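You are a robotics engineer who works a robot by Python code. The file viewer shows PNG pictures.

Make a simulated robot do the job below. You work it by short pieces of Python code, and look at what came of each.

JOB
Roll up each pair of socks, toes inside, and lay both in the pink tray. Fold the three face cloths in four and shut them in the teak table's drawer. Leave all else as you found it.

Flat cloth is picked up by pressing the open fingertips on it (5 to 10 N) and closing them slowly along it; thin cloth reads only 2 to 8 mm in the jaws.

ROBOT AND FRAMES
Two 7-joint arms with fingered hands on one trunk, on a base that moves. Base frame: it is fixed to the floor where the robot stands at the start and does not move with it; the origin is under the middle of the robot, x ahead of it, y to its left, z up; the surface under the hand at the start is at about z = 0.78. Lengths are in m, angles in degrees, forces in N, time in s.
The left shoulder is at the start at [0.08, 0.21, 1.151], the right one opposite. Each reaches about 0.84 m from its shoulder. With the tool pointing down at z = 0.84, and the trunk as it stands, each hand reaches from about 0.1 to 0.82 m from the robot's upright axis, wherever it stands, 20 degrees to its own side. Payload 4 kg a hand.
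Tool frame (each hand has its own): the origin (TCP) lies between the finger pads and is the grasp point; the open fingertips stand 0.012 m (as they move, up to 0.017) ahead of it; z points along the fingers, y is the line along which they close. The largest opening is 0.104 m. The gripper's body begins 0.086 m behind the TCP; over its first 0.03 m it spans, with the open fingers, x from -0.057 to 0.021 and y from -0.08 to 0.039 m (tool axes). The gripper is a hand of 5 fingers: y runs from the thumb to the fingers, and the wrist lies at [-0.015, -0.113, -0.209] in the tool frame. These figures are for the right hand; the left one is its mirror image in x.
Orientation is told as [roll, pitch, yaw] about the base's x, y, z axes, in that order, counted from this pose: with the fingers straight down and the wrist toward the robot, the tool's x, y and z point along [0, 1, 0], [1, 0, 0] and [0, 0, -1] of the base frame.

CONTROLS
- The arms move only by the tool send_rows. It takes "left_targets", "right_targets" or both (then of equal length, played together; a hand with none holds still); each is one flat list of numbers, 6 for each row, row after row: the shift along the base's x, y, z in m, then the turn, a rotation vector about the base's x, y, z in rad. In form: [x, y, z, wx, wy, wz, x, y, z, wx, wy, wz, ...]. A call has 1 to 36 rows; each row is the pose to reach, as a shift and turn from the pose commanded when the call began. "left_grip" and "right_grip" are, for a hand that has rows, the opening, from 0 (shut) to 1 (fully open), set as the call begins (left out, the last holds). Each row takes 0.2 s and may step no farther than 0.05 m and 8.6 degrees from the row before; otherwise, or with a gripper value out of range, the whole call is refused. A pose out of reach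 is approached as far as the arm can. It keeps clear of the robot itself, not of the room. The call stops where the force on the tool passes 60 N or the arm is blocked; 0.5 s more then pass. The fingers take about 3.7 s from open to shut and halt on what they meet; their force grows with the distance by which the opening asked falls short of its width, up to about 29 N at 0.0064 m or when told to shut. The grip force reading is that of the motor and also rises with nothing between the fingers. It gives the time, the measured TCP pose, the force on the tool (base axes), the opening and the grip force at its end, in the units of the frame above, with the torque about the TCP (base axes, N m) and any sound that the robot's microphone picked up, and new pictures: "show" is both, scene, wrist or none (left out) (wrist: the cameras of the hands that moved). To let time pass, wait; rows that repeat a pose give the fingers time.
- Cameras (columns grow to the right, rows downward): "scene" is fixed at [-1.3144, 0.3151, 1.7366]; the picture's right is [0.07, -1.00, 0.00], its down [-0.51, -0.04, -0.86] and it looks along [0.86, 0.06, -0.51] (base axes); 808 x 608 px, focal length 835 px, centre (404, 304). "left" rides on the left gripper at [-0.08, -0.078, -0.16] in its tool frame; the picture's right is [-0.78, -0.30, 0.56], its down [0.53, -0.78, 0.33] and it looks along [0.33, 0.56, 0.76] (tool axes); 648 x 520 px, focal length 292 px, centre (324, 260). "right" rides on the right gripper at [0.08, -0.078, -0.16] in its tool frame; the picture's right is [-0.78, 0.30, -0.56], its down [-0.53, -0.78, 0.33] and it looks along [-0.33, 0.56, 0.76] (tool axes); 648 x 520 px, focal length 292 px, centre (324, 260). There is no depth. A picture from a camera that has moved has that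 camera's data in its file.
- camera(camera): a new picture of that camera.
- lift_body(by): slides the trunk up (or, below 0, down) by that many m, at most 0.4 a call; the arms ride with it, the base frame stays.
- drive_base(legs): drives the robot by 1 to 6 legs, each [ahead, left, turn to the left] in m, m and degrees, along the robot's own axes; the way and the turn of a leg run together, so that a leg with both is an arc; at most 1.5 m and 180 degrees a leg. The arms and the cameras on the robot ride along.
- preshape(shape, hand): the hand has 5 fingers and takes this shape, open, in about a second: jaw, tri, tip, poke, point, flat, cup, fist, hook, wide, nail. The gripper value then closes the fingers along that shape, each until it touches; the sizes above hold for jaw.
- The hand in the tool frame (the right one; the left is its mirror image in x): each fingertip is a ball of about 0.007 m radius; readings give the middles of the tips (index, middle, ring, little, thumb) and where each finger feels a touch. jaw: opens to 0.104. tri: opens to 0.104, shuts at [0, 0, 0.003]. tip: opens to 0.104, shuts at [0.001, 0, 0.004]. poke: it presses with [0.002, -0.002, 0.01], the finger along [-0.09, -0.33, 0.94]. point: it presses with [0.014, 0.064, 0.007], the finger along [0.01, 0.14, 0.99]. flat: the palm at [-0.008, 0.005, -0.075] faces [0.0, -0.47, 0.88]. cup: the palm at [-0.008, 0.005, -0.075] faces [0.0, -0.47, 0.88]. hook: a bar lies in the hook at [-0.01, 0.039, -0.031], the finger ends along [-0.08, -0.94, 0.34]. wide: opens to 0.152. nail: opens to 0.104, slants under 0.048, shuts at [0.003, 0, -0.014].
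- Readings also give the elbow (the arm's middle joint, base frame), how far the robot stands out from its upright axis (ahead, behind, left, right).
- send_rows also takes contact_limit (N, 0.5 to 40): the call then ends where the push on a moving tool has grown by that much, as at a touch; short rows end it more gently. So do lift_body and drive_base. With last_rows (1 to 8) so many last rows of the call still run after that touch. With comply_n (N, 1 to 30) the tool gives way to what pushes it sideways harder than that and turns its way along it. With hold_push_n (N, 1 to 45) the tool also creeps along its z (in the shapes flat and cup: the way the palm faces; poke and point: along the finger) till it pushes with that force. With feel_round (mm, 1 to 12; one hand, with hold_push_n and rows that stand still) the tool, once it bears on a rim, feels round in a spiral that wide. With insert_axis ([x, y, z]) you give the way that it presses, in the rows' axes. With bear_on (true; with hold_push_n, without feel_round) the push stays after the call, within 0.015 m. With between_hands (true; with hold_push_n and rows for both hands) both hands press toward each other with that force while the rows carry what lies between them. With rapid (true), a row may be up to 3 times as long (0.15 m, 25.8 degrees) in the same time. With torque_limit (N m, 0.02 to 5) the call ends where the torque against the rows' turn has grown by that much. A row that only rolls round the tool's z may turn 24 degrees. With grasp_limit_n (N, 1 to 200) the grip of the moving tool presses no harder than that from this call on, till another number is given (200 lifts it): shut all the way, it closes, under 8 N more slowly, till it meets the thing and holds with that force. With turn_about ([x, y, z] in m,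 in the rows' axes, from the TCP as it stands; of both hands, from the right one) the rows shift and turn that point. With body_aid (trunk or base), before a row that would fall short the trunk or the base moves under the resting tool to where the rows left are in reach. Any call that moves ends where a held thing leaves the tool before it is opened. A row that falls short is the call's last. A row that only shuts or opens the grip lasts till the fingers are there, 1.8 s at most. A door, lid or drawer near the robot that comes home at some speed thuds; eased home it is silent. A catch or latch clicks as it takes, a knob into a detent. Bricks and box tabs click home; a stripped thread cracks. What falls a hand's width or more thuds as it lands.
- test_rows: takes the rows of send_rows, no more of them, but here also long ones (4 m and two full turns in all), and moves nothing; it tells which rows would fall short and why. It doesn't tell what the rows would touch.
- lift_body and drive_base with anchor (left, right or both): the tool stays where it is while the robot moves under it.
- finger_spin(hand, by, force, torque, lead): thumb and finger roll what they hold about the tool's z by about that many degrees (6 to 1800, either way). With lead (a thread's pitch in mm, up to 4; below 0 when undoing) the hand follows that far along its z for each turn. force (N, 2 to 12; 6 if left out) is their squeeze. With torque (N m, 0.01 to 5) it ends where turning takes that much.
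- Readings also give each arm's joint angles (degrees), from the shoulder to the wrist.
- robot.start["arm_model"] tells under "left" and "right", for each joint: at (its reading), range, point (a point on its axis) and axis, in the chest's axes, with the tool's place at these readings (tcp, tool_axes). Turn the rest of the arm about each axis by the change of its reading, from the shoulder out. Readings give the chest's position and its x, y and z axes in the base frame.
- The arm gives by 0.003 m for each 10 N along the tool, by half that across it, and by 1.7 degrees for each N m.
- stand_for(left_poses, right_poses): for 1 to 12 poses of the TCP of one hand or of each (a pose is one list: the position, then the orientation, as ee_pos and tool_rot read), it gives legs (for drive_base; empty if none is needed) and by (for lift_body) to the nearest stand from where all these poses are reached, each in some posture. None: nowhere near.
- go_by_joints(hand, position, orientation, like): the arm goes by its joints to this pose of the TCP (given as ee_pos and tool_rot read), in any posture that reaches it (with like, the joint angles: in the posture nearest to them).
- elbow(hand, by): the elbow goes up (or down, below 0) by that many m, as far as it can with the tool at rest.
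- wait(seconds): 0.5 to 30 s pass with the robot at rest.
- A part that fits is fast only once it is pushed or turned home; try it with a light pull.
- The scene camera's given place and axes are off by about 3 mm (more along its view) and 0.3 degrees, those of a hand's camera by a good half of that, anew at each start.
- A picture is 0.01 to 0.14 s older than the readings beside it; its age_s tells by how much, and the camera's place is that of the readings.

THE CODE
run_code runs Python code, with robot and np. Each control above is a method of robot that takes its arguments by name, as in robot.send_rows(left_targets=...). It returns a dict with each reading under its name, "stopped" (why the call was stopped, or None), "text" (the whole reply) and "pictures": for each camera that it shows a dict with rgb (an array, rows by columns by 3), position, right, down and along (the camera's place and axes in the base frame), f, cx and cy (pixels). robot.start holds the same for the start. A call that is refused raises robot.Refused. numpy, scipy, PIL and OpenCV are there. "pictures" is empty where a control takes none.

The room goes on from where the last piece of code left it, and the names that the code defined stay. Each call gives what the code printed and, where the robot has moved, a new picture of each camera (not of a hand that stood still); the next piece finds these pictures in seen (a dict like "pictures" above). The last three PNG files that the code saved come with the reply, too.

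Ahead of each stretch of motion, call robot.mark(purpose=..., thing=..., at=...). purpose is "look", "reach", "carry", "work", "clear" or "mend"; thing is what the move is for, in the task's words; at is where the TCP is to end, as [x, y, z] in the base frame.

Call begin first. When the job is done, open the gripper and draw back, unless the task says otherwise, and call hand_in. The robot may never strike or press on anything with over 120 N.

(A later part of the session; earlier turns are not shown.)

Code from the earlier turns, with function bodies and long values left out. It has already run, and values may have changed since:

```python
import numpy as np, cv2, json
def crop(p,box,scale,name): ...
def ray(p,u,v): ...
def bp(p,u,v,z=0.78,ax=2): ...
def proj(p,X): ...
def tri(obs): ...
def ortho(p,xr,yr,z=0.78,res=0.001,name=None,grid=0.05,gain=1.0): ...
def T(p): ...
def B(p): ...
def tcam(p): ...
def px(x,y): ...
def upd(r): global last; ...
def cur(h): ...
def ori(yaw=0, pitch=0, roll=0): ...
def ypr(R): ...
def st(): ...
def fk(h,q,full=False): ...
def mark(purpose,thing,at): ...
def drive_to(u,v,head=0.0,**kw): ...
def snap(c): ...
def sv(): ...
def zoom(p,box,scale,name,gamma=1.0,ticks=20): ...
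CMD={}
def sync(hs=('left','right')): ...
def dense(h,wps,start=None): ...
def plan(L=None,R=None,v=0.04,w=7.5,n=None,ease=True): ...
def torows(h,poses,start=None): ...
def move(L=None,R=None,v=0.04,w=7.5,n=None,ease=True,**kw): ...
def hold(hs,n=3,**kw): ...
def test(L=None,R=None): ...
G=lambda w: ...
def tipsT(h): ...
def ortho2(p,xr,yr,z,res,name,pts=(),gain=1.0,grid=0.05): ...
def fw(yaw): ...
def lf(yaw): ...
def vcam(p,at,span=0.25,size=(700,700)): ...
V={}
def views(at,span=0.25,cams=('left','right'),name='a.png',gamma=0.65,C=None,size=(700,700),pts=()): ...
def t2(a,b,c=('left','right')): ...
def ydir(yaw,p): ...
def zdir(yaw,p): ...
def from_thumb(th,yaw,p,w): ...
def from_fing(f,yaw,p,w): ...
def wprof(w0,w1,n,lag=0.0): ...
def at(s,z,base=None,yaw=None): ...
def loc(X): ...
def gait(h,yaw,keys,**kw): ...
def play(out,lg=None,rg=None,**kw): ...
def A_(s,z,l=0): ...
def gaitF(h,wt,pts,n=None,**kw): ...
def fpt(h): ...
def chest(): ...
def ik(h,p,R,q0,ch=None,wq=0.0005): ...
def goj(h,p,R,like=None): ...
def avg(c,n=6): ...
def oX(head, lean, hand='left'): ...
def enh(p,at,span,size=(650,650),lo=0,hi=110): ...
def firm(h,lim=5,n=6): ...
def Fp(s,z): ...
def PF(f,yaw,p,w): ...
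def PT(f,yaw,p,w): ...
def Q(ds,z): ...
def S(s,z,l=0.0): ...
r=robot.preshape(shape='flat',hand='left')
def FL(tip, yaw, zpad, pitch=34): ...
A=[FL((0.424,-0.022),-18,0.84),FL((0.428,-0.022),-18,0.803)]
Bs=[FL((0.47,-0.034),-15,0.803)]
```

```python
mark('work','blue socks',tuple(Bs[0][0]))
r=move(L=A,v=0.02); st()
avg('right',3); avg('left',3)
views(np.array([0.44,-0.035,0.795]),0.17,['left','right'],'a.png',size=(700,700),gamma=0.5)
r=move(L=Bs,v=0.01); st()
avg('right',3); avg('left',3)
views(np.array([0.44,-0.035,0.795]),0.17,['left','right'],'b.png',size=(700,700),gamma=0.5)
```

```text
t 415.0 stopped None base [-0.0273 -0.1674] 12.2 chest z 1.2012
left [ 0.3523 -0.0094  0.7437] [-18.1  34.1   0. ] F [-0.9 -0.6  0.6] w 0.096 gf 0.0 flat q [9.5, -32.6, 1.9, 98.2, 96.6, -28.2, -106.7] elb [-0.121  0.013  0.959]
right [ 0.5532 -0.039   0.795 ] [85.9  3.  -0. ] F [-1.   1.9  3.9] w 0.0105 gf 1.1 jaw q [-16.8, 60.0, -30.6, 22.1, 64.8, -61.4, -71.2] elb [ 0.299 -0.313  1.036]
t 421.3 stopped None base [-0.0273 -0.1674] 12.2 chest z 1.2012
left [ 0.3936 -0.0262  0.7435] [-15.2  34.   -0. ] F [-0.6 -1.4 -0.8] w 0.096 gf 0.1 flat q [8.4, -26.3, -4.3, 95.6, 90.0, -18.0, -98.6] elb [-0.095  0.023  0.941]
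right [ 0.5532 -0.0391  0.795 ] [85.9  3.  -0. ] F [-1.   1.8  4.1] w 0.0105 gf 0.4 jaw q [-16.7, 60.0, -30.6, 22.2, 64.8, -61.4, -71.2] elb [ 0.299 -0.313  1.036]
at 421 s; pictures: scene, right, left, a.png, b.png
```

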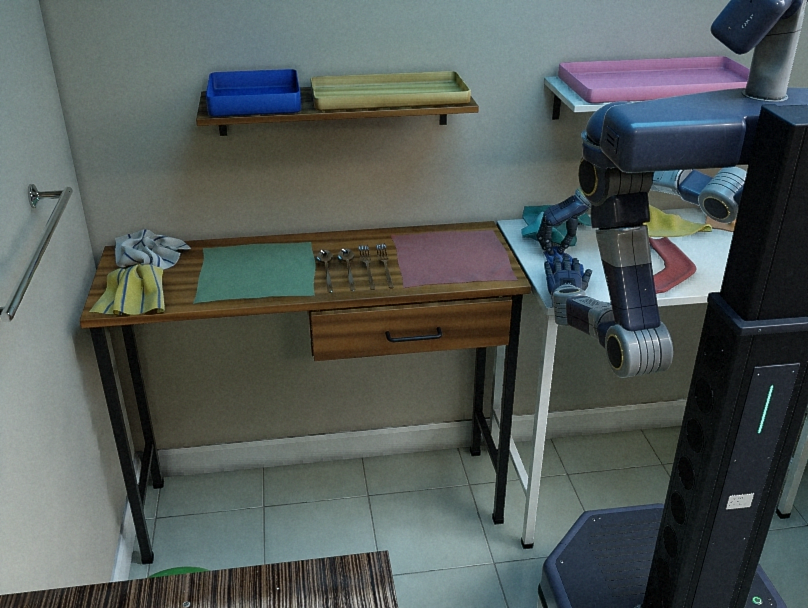

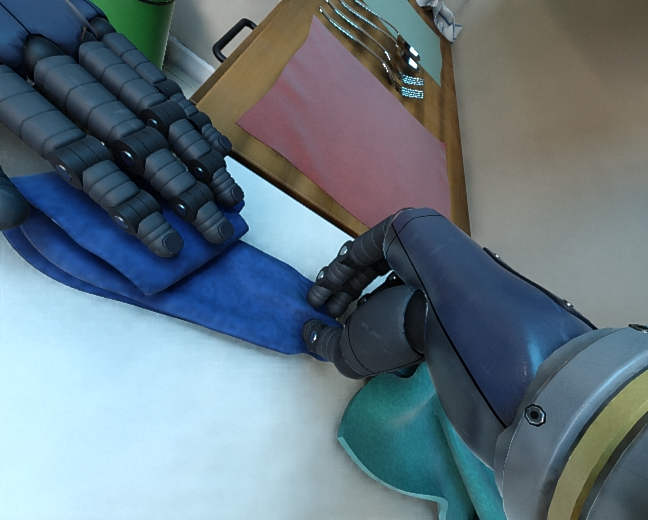

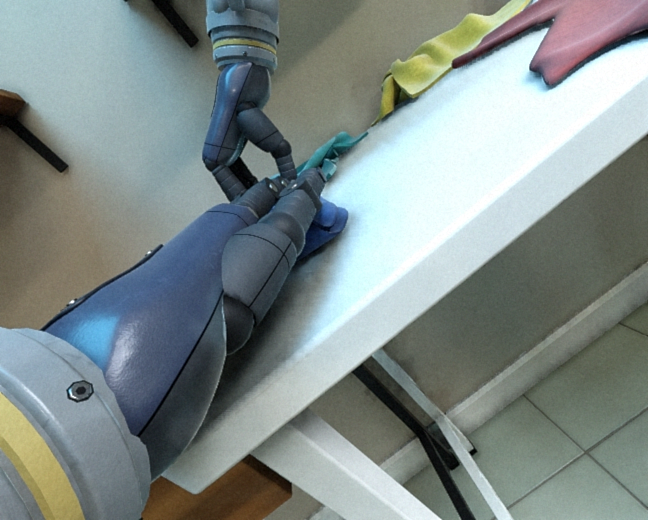

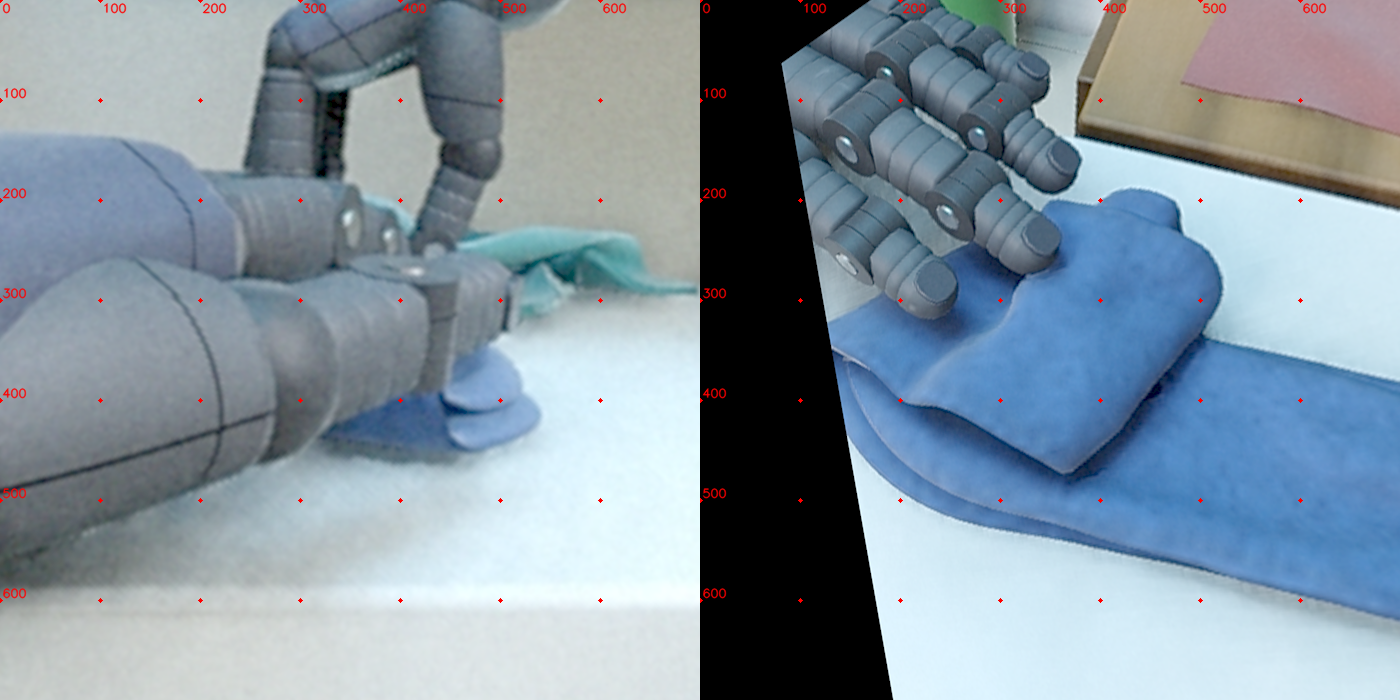

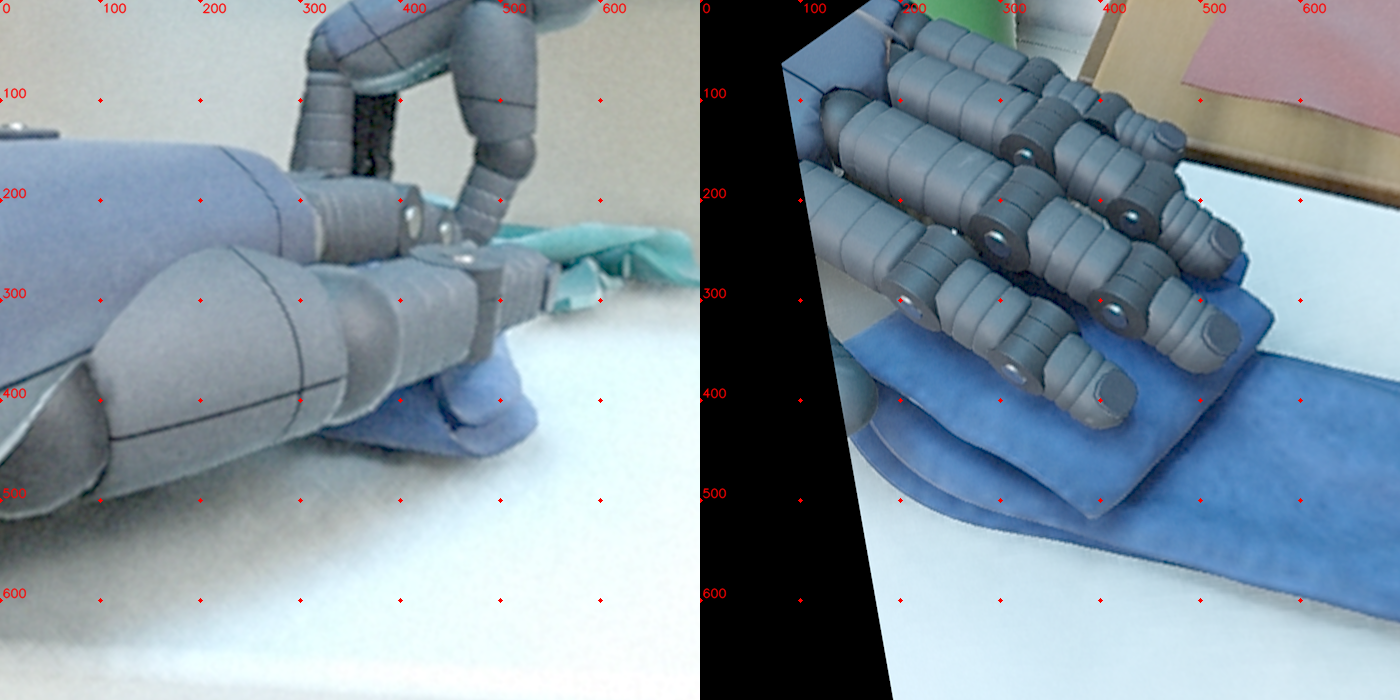

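```python
sync()
Bs=[FL((0.472,-0.0345),-15,0.797),FL((0.50,-0.04),-13,0.797)]
mark('work','blue socks',tuple(Bs[-1][0]))
r=move(L=Bs,v=0.008); st()
avg('right',3); avg('left',3)
views(np.array([0.46,-0.035,0.795]),0.17,['left','right'],'b.png',size=(700,700),gamma=0.5)
```

```text
t 423.1 stopped None base [-0.0273 -0.1674] 12.2 chest z 1.2012
left [ 0.4234 -0.0343  0.7379] [-12.8  33.8  -0.3] F [-2.  -1.  -0.3] w 0.096 gf 0.1 flat q [8.0, -20.9, -8.1, 91.7, 84.3, -11.9, -91.3] elb [-0.07   0.029  0.928]
right [ 0.5532 -0.0391  0.795 ] [85.9  3.  -0. ] F [-1.   1.9  4. ] w 0.0105 gf 0.9 jaw q [-16.7, 59.9, -30.7, 22.3, 64.8, -61.4, -71.1] elb [ 0.299 -0.313  1.036]
at 423 s; pictures: scene, left, b.png
```

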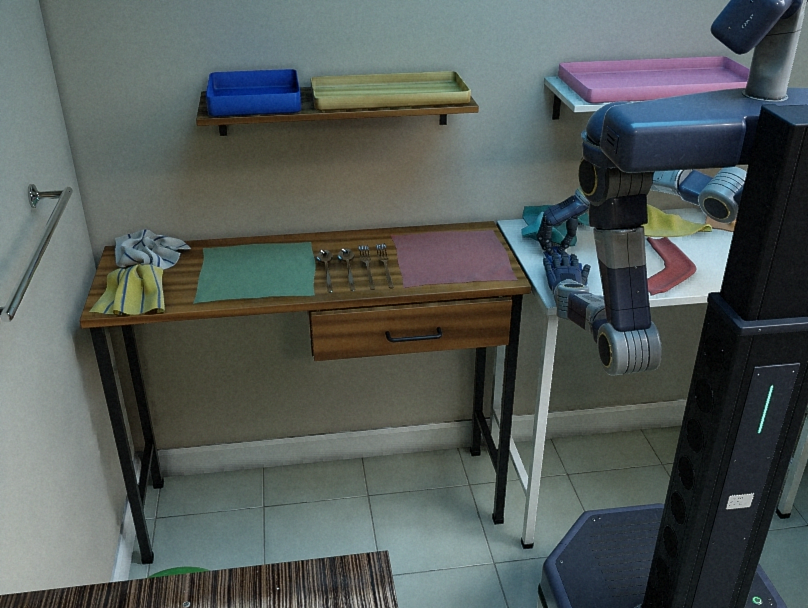

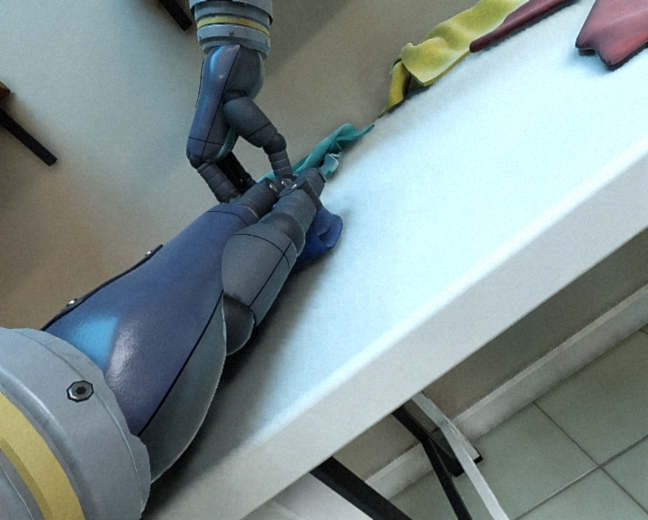

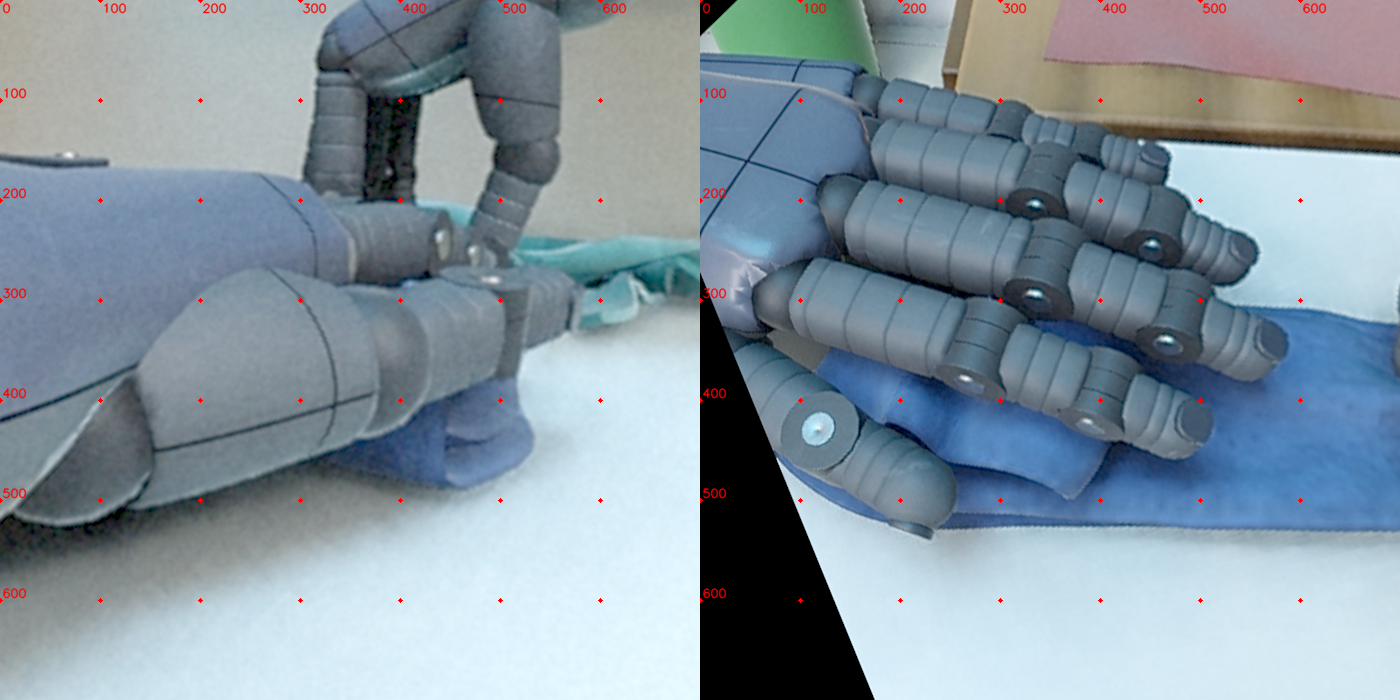

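```python
VL=V['left'] if isinstance(V,dict) else V[0]; VR=V['right'] if isinstance(V,dict) else V[1]
for px_ in [(1072-700,497),(1105-700,450),(818-700,372),(880-700,420)]: print(bp(VR,*px_,0.795).round(3))
print(tipsT('left'))
```

```text
[ 0.468 -0.071  0.795]
[ 0.475 -0.06   0.795]
[ 0.405 -0.046  0.795]
[ 0.423 -0.057  0.795]
[[ 0.4843 -0.0614  0.8117]
 [ 0.5015 -0.0402  0.8127]
 [ 0.4971 -0.017   0.8114]
 [ 0.4777  0.0101  0.8095]
 [ 0.4341 -0.0773  0.8078]]
at 423 s; pictures: none, as the robot has not moved
```

```python
sync()
pc,Rc=cur('left')
tp=tipsT('left'); loc_=(tp-pc)@ (Rc if isinstance(Rc,np.ndarray) else Rc.as_matrix())
print(loc_.round(4))
def Rm(R): return R if isinstance(R,np.ndarray) else R.as_matrix()
def bytip(tip,R,l): return (np.array(tip)-Rm(R)@l,R)
R1=ori(-15,25)
a=bytip((0.4735,-0.040,0.822),R1,loc_[1]); b=bytip((0.4735,-0.040,0.79),R1,loc_[1])
print((b[0]+loc_@Rm(R1).T).round(4))
mark('work','blue socks',tuple(b[0]))
r=move(L=[bytip((0.495,-0.04,0.824),ori(-14,31),loc_[1]),a],v=0.015)
r=move(L=[b],v=0.006,contact_limit=10)
st(); print(tipsT('left'))
avg('right',3); avg('left',3)
views(np.array([0.45,-0.035,0.795]),0.17,['left','right'],'b.png',size=(700,700),gamma=0.5)
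```

```text
[[-0.013   0.0954 -0.0249]
 [ 0.0115  0.106  -0.0191]
 [ 0.0331  0.0974 -0.0234]
 [ 0.0552  0.0756 -0.0358]
 [-0.0398  0.0555 -0.0468]]
[[ 0.4555 -0.0605  0.7908]
 [ 0.4735 -0.04    0.79  ]
 [ 0.4698 -0.0166  0.7903]
 [ 0.4514  0.0112  0.7923]
 [ 0.4047 -0.0747  0.7938]]
t 426.7 stopped None base [-0.0273 -0.1674] 12.2 chest z 1.2007
left [ 0.3865 -0.029   0.7308] [-15.1  25.8   0.4] F [-1.  -1.   4.8] w 0.0 gf 0.1 flat q [12.6, -25.6, -8.8, 98.3, 52.0, -19.9, -63.4] elb [-0.09   0.015  0.939]
right [ 0.553  -0.0392  0.795 ] [85.9  3.  -0.1] F [-0.8  1.7  4.1] w 0.0105 gf 0.8 jaw q [-16.8, 60.0, -30.6, 22.2, 64.8, -61.5, -71.2] elb [ 0.299 -0.313  1.036]
[[ 0.4572 -0.0612  0.796 ]
 [ 0.474  -0.0428  0.7967]
 [ 0.4696 -0.0192  0.7968]
 [ 0.4513  0.0105  0.7963]
 [ 0.4047 -0.0755  0.7968]]
at 427 s; pictures: scene, left, b.png
```

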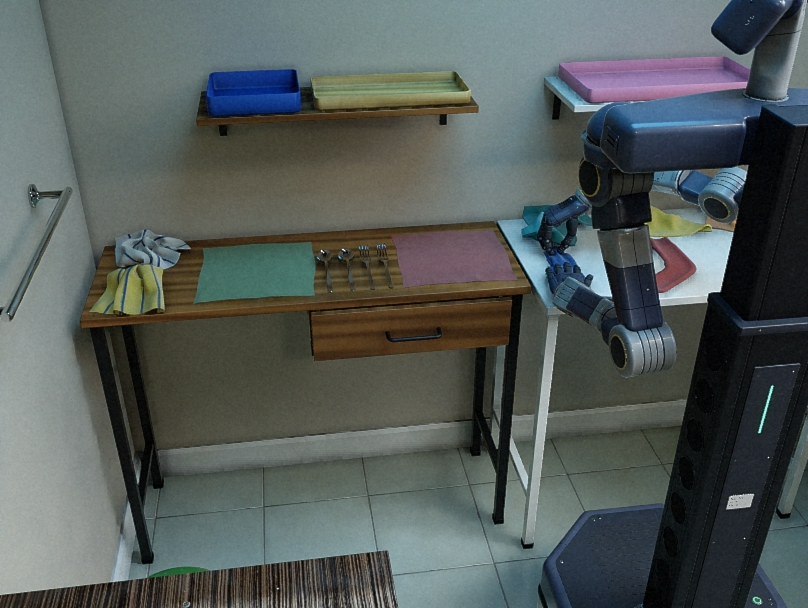

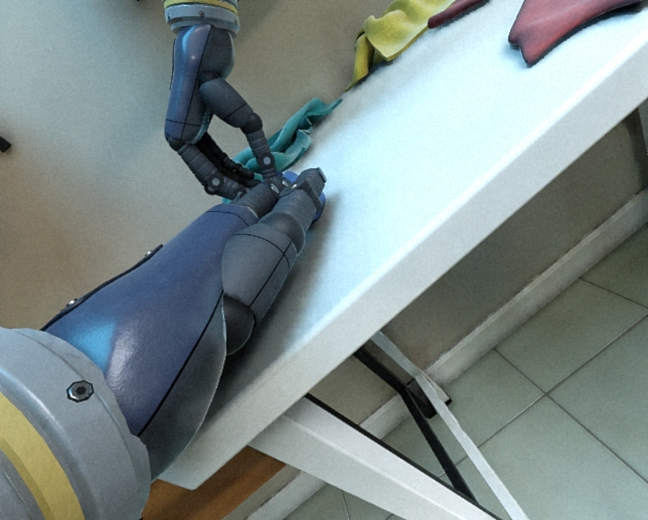

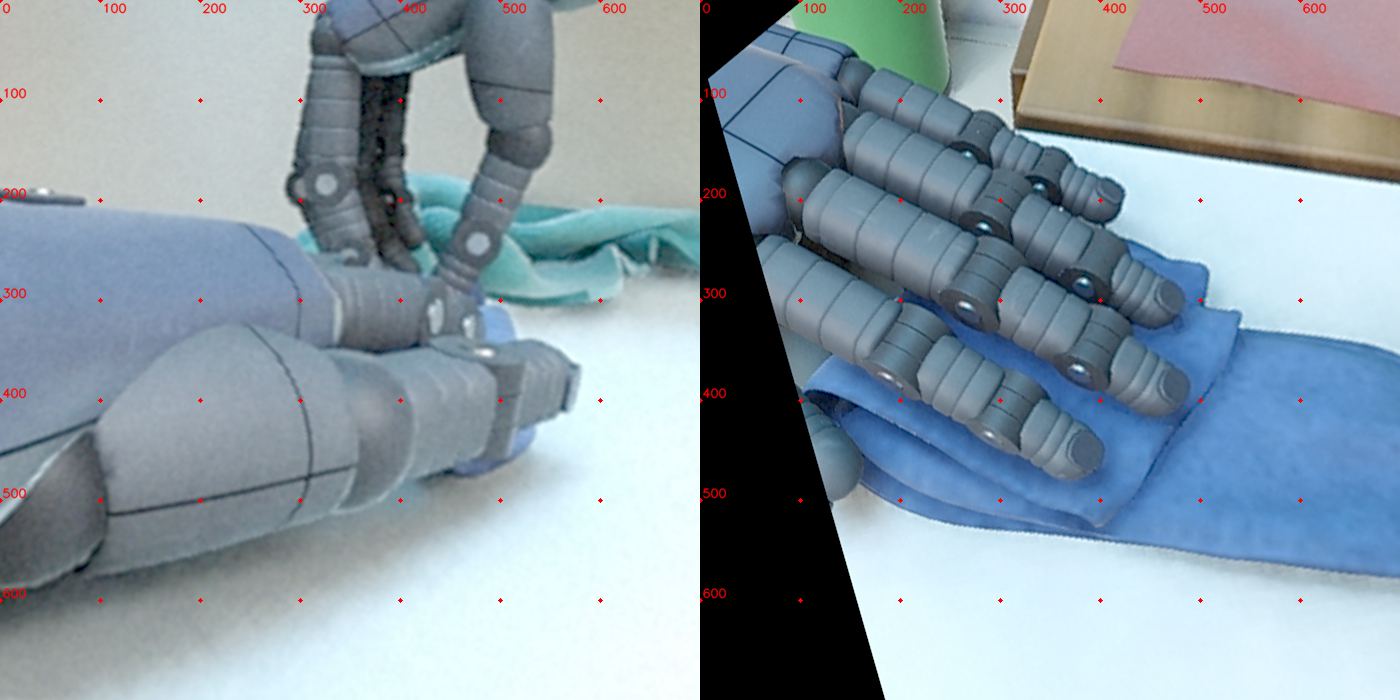

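```python
sync()
pc,Rc=cur('left'); print(CMD['left'][0] if isinstance(CMD,dict) else CMD)
d=-fw(-17)
z0=pc[2]+0.0008
def Z(p,z): q=p.copy(); q[2]=z; return q
mark('work','blue socks',tuple(Z(pc+0.055*d,z0)))
r=move(L=[(Z(pc+0.002*d,z0),Rc),(Z(pc+0.028*d,z0),Rc)],v=0.007); st(); print(tipsT('left'))
avg('right',3); avg('left',3)
views(np.array([0.44,-0.035,0.795]),0.17,['left','right'],'b.png',size=(700,700),gamma=0.5)
```

```text
[ 0.3865 -0.029   0.7308]
t 428.9 stopped None base [-0.0273 -0.1674] 12.2 chest z 1.2007
left [ 0.3608 -0.0201  0.732 ] [-15.2  26.    0.5] F [ 2.5 -1.8  5.1] w 0.096 gf 0.1 flat q [6.7, -30.3, -3.2, 100.8, 60.8, -18.3, -70.3] elb [-0.113  0.025  0.952]
right [ 0.5528 -0.0393  0.795 ] [85.9  3.  -0. ] F [-2.1  1.6  4.1] w 0.0105 gf 1.0 jaw q [-16.7, 60.0, -30.6, 22.2, 64.8, -61.5, -71.1] elb [ 0.299 -0.313  1.036]
[[ 0.4296 -0.0515  0.7951]
 [ 0.4483 -0.0327  0.7977]
 [ 0.444  -0.0085  0.795 ]
 [ 0.4254  0.0192  0.7977]
 [ 0.3787 -0.0667  0.7981]]
at 429 s; pictures: scene, left, b.png
```

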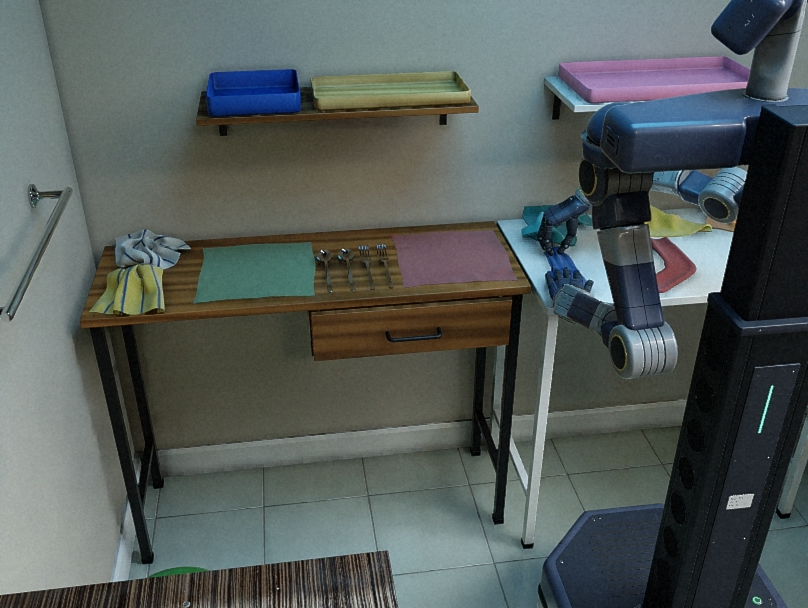

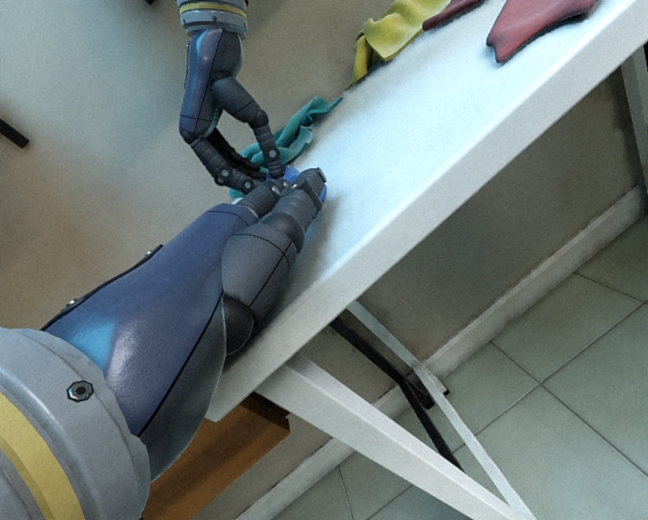

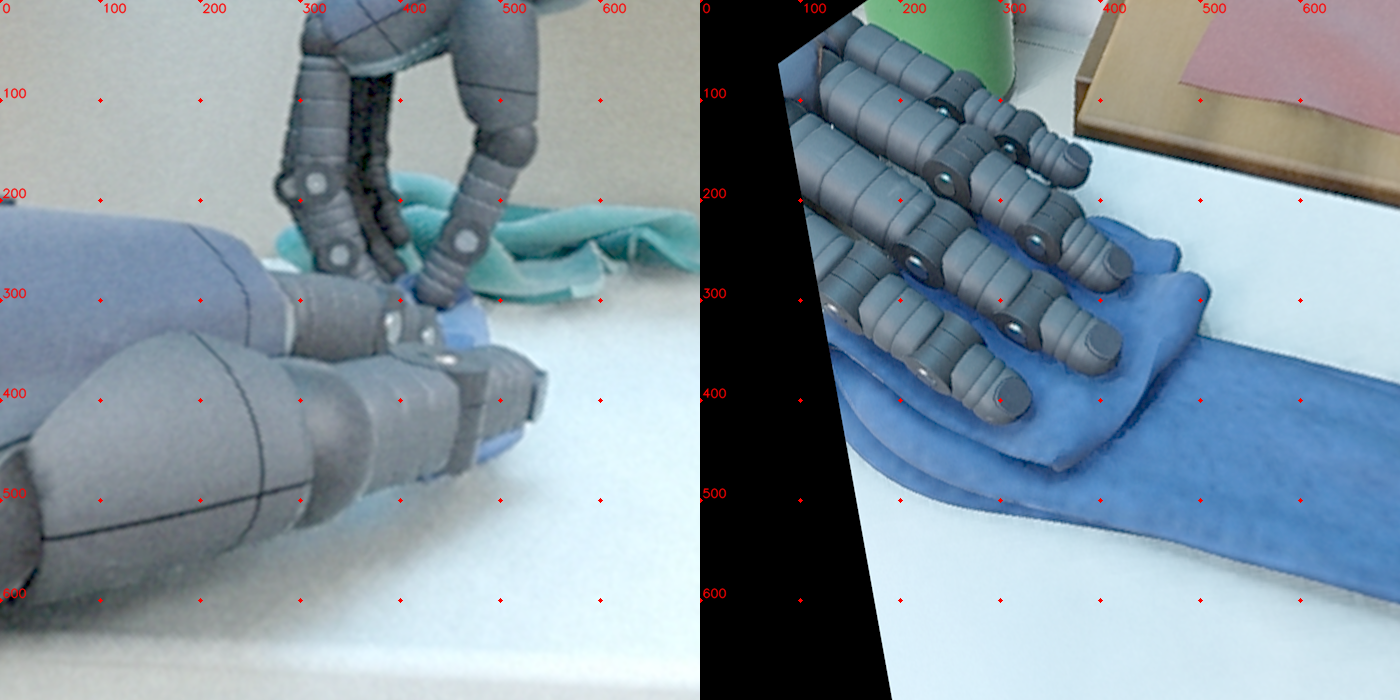

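```python
sync()
pc,Rc=cur('left')
mark('work','blue socks',tuple(Z(pc+0.03*d,z0)))
r=move(L=[(Z(pc+0.03*d,z0+0.0005),Rc)],v=0.007); st(); print(tipsT('left'))
pc,Rc=cur('left')
mark('clear','blue socks',(0.30,0.0,0.80))
r=move(L=[(pc+np.array([0,0,0.02]),Rc),(np.array([0.30,0.0,0.815]),ori(-22,30))],v=0.02); st()
avg('right',3); avg('left',3)
views(np.array([0.42,-0.03,0.795]),0.17,['left','right'],'b.png',size=(700,700),gamma=0.5)
```

```text
t 431.0 stopped None base [-0.0272 -0.1676] 12.2 chest z 1.2009
left [ 0.3319 -0.0119  0.7309] [-15.2  25.6   0.4] F [ 2.7 -1.8  3.2] w 0.096 gf 0.1 flat q [2.3, -35.6, 0.8, 102.8, 71.3, -16.9, -78.9] elb [-0.136  0.035  0.969]
right [ 0.5529 -0.0392  0.795 ] [85.9  3.  -0. ] F [-2.2  1.5  4.2] w 0.0105 gf 0.2 jaw q [-16.8, 60.0, -30.6, 22.2, 64.8, -61.5, -71.1] elb [ 0.299 -0.313  1.036]
[[ 0.4015 -0.0433  0.795 ]
 [ 0.418  -0.0252  0.7946]
 [ 0.4149 -0.001   0.7949]
 [ 0.397   0.0273  0.7962]
 [ 0.3503 -0.0585  0.7968]]
t 433.3 stopped None base [-0.0273 -0.1674] 12.2 chest z 1.2009
left [0.2982 0.0001 0.8121] [-22.1  29.1  -0.1] F [-1.1 -2.  -1.2] w 0.0 gf 0.0 flat q [-1.3, -45.7, 11.5, 118.6, 79.2, -30.4, -81.7] elb [-0.174  0.044  1.005]
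right [ 0.5531 -0.0392  0.795 ] [85.9  3.  -0. ] F [-1.5  1.2  4.2] w 0.0105 gf 0.4 jaw q [-16.8, 60.0, -30.6, 22.1, 64.9, -61.5, -71.2] elb [ 0.299 -0.313  1.036]
at 433 s; pictures: scene, left, b.png
```

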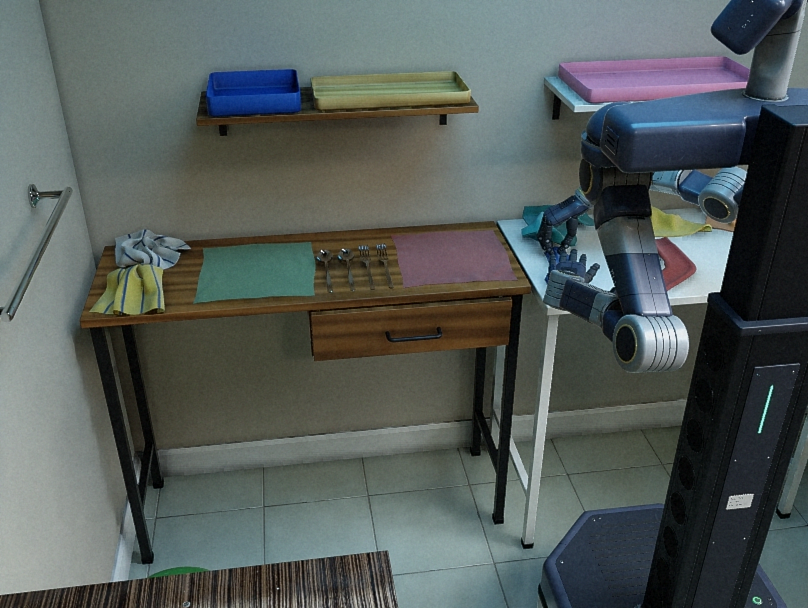

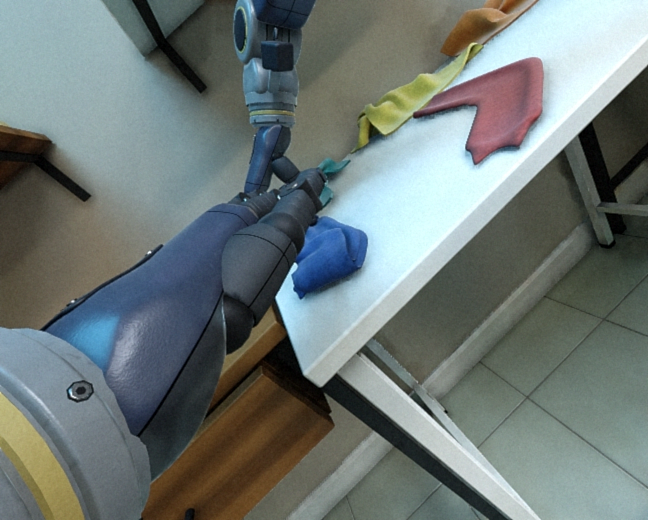

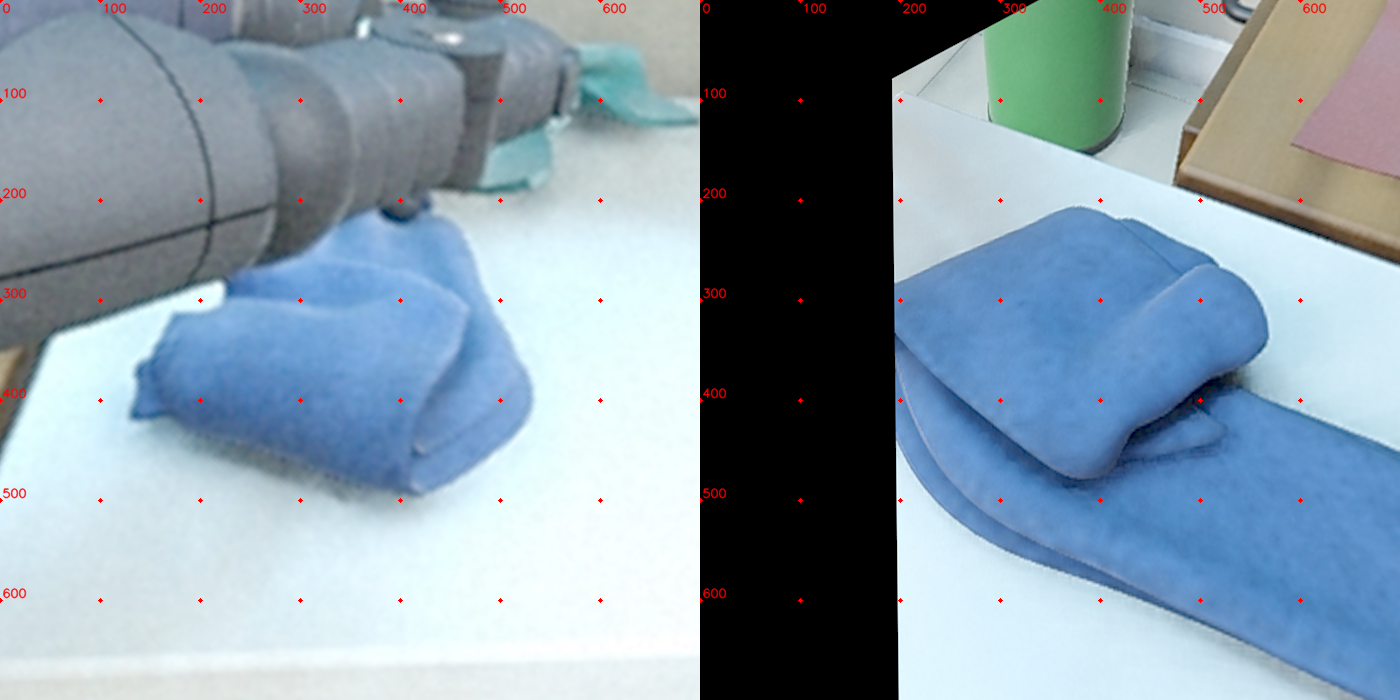

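```python
sync()
mark('clear','blue socks',(0.46,-0.30,0.85))
r=move(R=[(np.array([0.553,-0.04,0.80]),ori(86,3)),(np.array([0.55,-0.045,0.83]),ori(86,4))],n=4,rg=G(0.035))
r=move(R=[(np.array([0.51,-0.16,0.855]),ori(83,10)),(np.array([0.46,-0.28,0.85]),ori(78,17))],L=[(np.array([0.315,0.0,0.84]),ori(-26,38)),(np.array([0.335,0.0,0.85]),ori(-30,42))],v=0.04)
r=robot.preshape(shape='jaw',hand='left'); upd(r); sync(); st()
avg('right',5); avg('left',3)
views(np.array([0.42,-0.03,0.795]),0.17,['left','right'],'b.png',size=(800,800),gamma=0.5)
```

```text
t 438.2 stopped None base [-0.0273 -0.1674] 12.2 chest z 1.2012
left [ 0.3345 -0.0006  0.8493] [-30.   42.1   0. ] F [-1.2 -0.8 -0.8] w 0.0974 gf 0.0 jaw q [-3.2, -37.0, 20.2, 112.8, 99.1, -44.9, -96.5] elb [-0.141  0.047  0.973]
right [ 0.4602 -0.2809  0.8495] [78.  17.1 -0.5] F [0.5 2.2 0.5] w 0.0336 gf 0.0 jaw q [31.0, 26.1, -28.3, 81.2, 65.2, -90.0, -73.0] elb [ 0.15  -0.445  0.924]
at 438 s; pictures: scene, right, left, b.png
```

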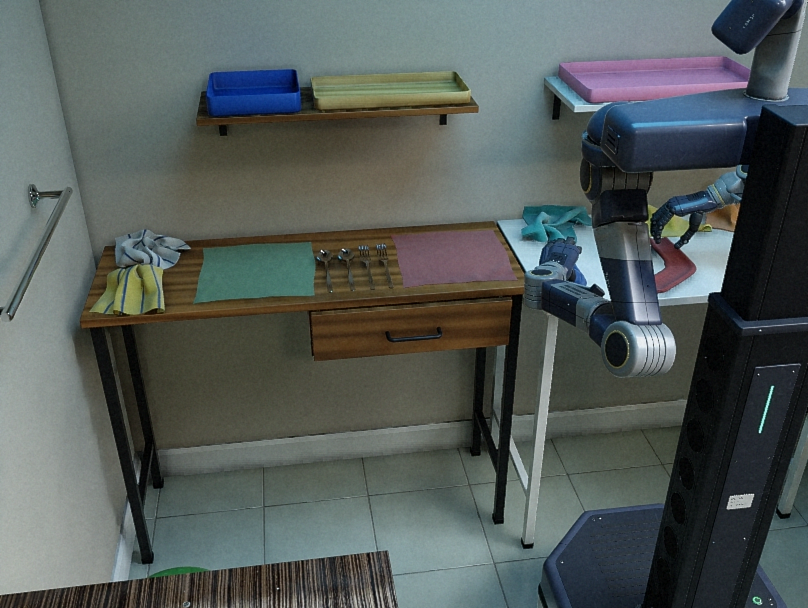

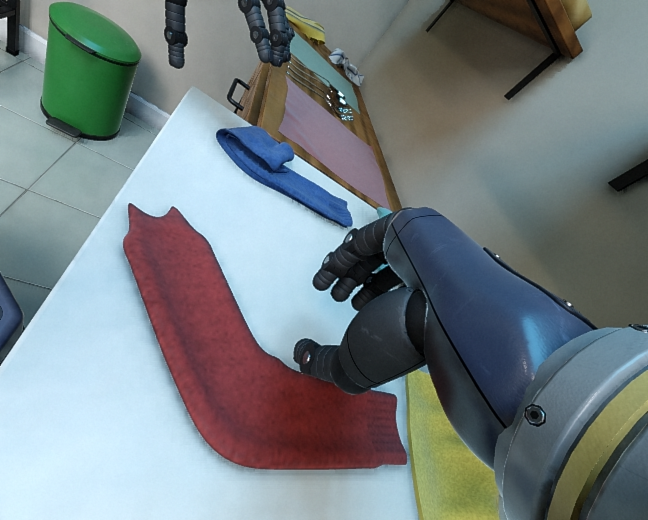

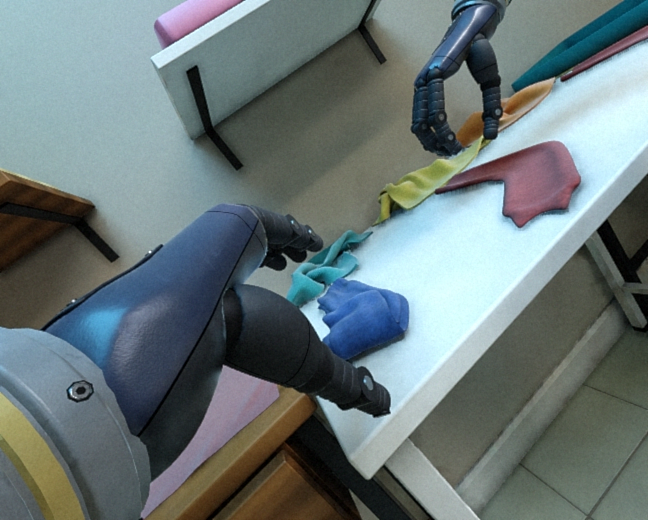

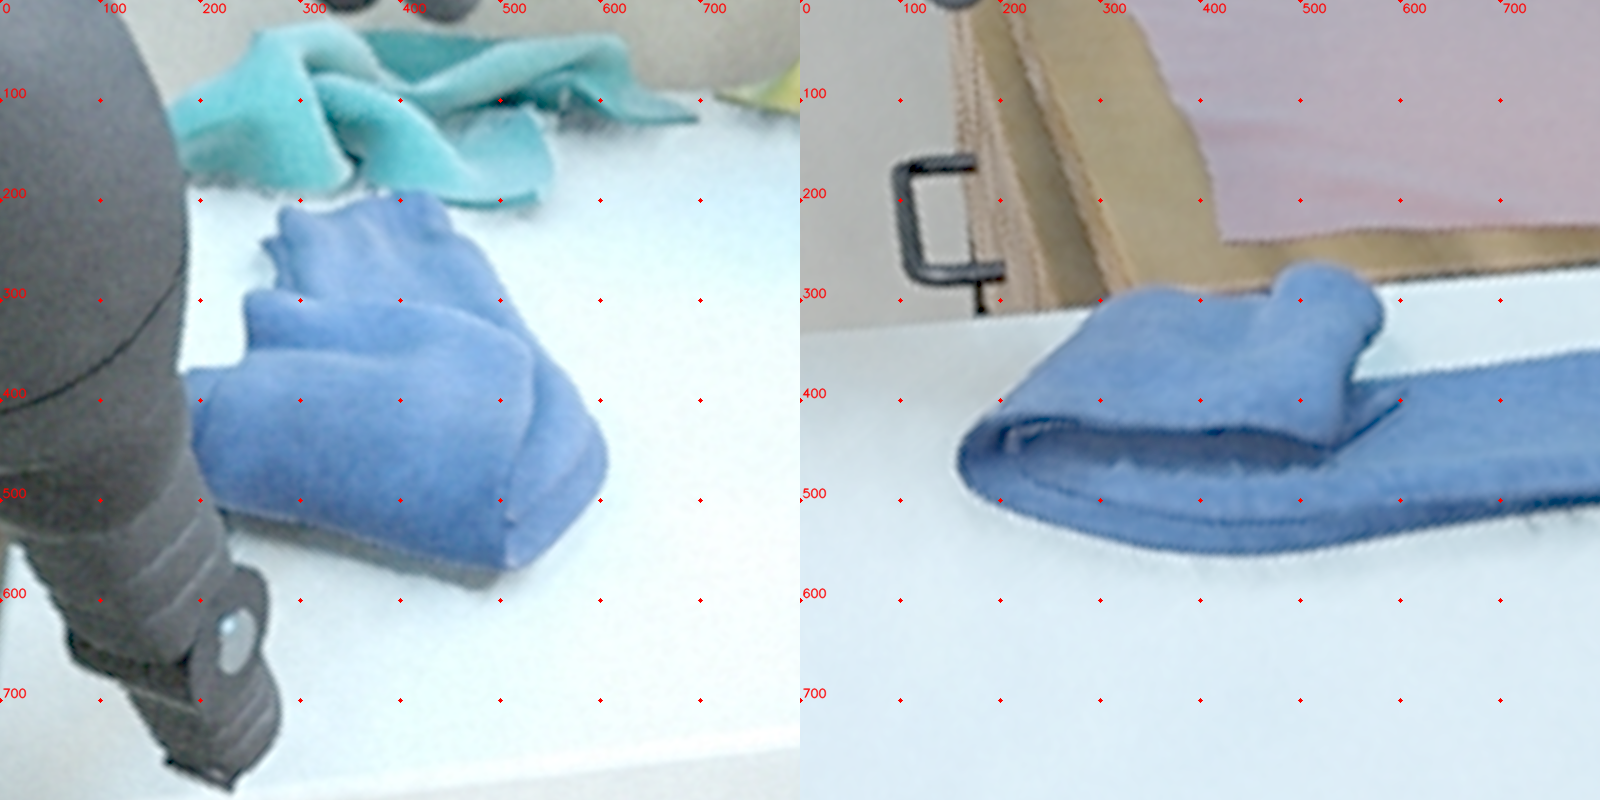

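```python
sync()
w=0.05
PL=[(np.array([0.40,-0.025,0.875]),ori(-15,10)),PF(np.array([0.485,-0.043,0.83]),-2,-25,w),PF(np.array([0.485,-0.043,0.7925]),-2,-30,w)]
PL2=[PF(np.array([0.482,-0.044,0.7903]),-1,-30,w),PF(np.array([0.42,-0.072,0.7903]),14,-30,w),PF(np.array([0.368,-0.088,0.7903]),22,-30,w)]
print(test(L=PL+PL2))
mark('mend','blue socks',tuple(PL2[-1][0]))
r=move(L=PL,v=0.025,lg=G(w)); st(); print(tipsT('left'))
r=move(L=PL2,v=0.016); st()
avg('right',4); avg('left',2)
views(np.array([0.36,-0.07,0.76]),0.32,['left','right'],'b.png',size=(800,800),gamma=0.5)
```

```text
every row is in reach
left fingertips at the last pose, as now bent (base frame): [[0.4, 0.001, 0.779], [0.391, 0.016, 0.777], [0.384, 0.032, 0.78], [0.382, 0.051, 0.798], [0.318, -0.056, 0.836]]
None
t 441.8 stopped None base [-0.0273 -0.1674] 12.2 chest z 1.2012
left [ 0.4583 -0.042   0.8124] [ -1.8 -30.2   0. ] F [ 1.  -0.3  0.3] w 0.05 gf 0.1 jaw q [-9.7, 31.1, -0.3, 78.0, -0.9, -102.3, 7.8] elb [0.191 0.02  0.934]
right [ 0.4602 -0.2811  0.8494] [78.  17.1 -0.5] F [0.5 2.1 0.5] w 0.0336 gf 0.1 jaw q [31.1, 26.0, -28.3, 81.6, 65.1, -90.1, -73.0] elb [ 0.149 -0.443  0.924]
[[ 0.4842 -0.0489  0.7927]
 [ 0.4846 -0.0316  0.7926]
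 [ 0.487  -0.016   0.7948]
 [ 0.4959 -0.0007  0.8048]
 [ 0.4275 -0.0416  0.8263]]
t 444.5 stopped None base [-0.0273 -0.1674] 12.2 chest z 1.2012
left [ 0.3438 -0.0972  0.8105] [ 21.9 -29.7   0.2] F [ 1.3 -1.   0.1] w 0.0502 gf 0.1 jaw q [-22.7, 13.2, -1.2, 101.8, -5.4, -109.8, 43.6] elb [0.1   0.025 0.905]
right [ 0.4604 -0.2811  0.8493] [78.  17.1 -0.5] F [0.6 2.1 0.4] w 0.0336 gf 0.0 jaw q [31.1, 26.0, -28.3, 81.4, 65.2, -90.1, -73.0] elb [ 0.15  -0.445  0.924]
at 448 s; pictures: scene, left, b.png
```

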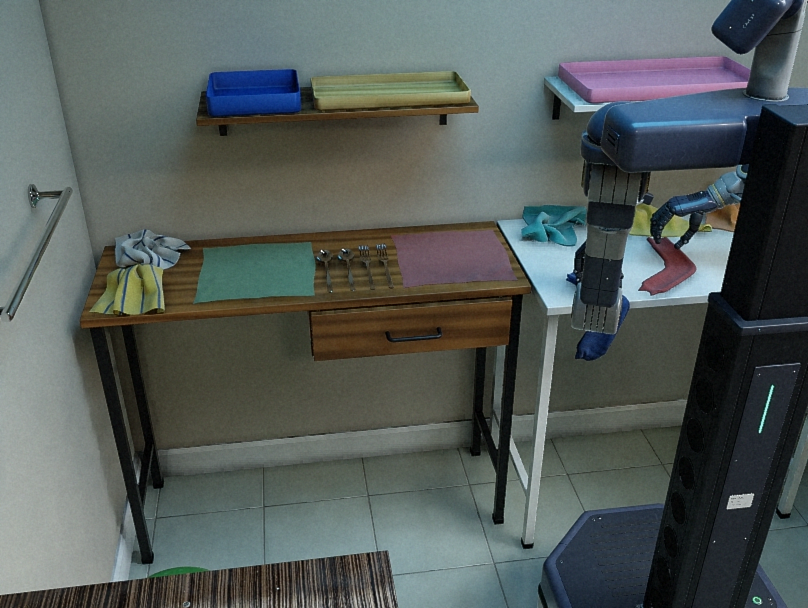

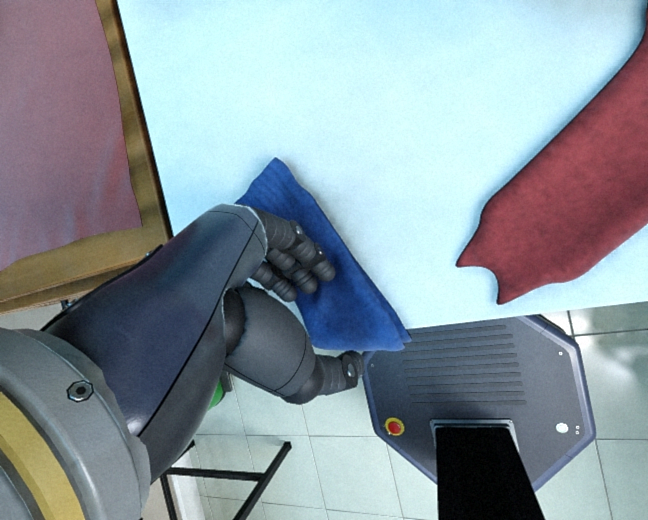

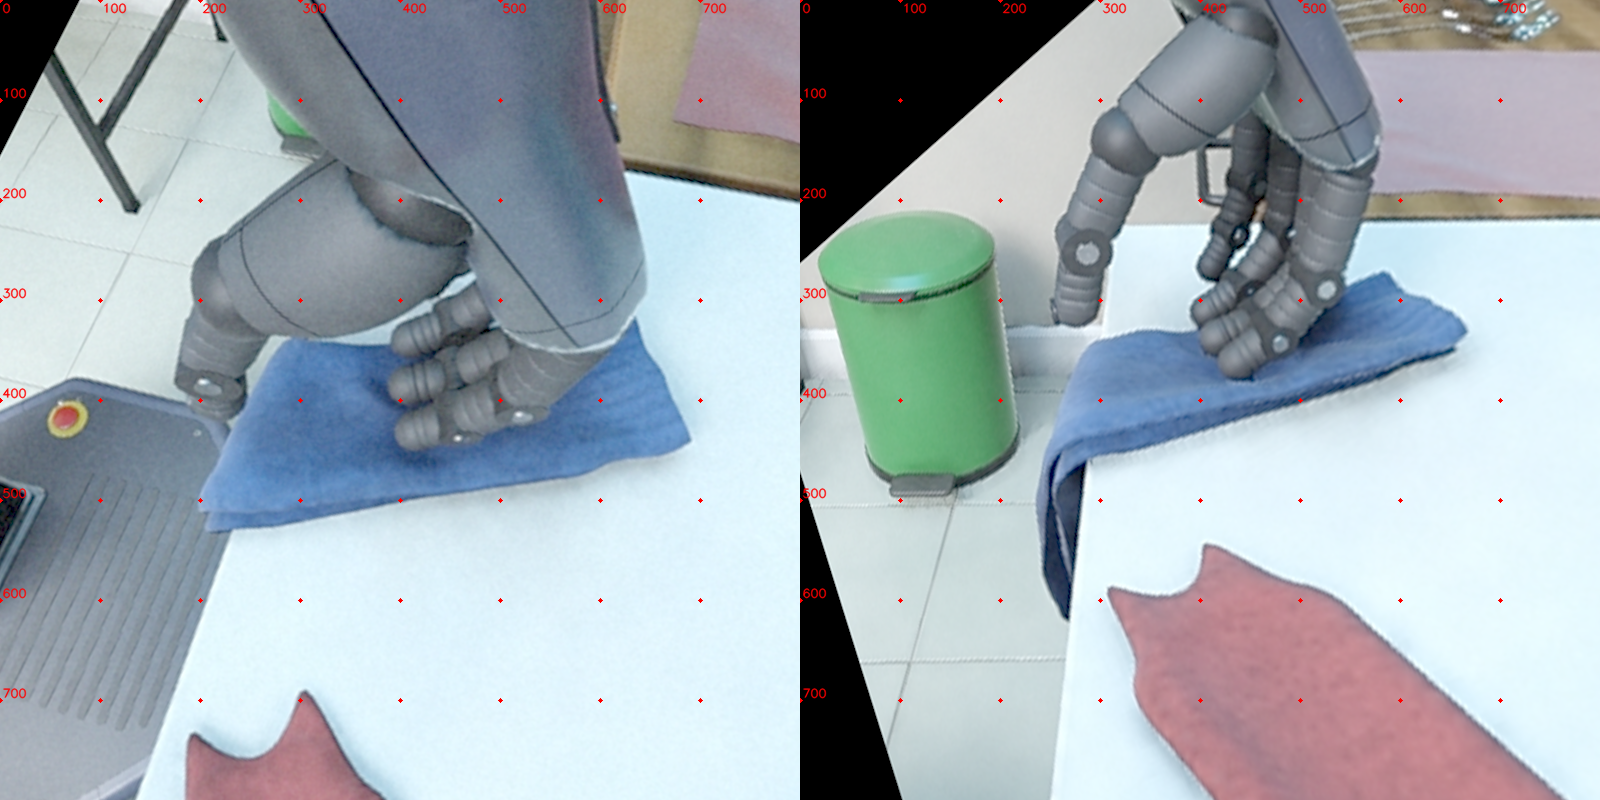

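```python
sync()
PL2=[PF(np.array([0.42,-0.085,0.7903]),22,-30,w),PF(np.array([0.475,-0.082,0.7903]),22,-30,w)]
mark('mend','blue socks',tuple(PL2[-1][0]))
r=move(L=PL2,v=0.016); st()
avg('right',4); avg('left',2); avg('scene',4)
views(np.array([0.35,-0.06,0.77]),0.26,['scene','left','right'],'b.png',size=(600,600),gamma=0.5)
```

```text
t 450.4 stopped None base [-0.0273 -0.1674] 12.2 chest z 1.2012
left [ 0.4512 -0.0922  0.8106] [ 22.2 -30.1  -0.1] F [-1.6 -0.1  1.7] w 0.05 gf 0.0 jaw q [-17.5, 30.5, 1.0, 78.6, -4.9, -103.4, 37.5] elb [0.184 0.003 0.933]
right [ 0.4602 -0.2812  0.8495] [78.  17.1 -0.5] F [0.5 2.1 0.5] w 0.0336 gf 0.1 jaw q [31.1, 26.0, -28.3, 81.5, 65.2, -90.1, -73.0] elb [ 0.149 -0.443  0.924]
at 451 s; pictures: scene, left, b.png
```

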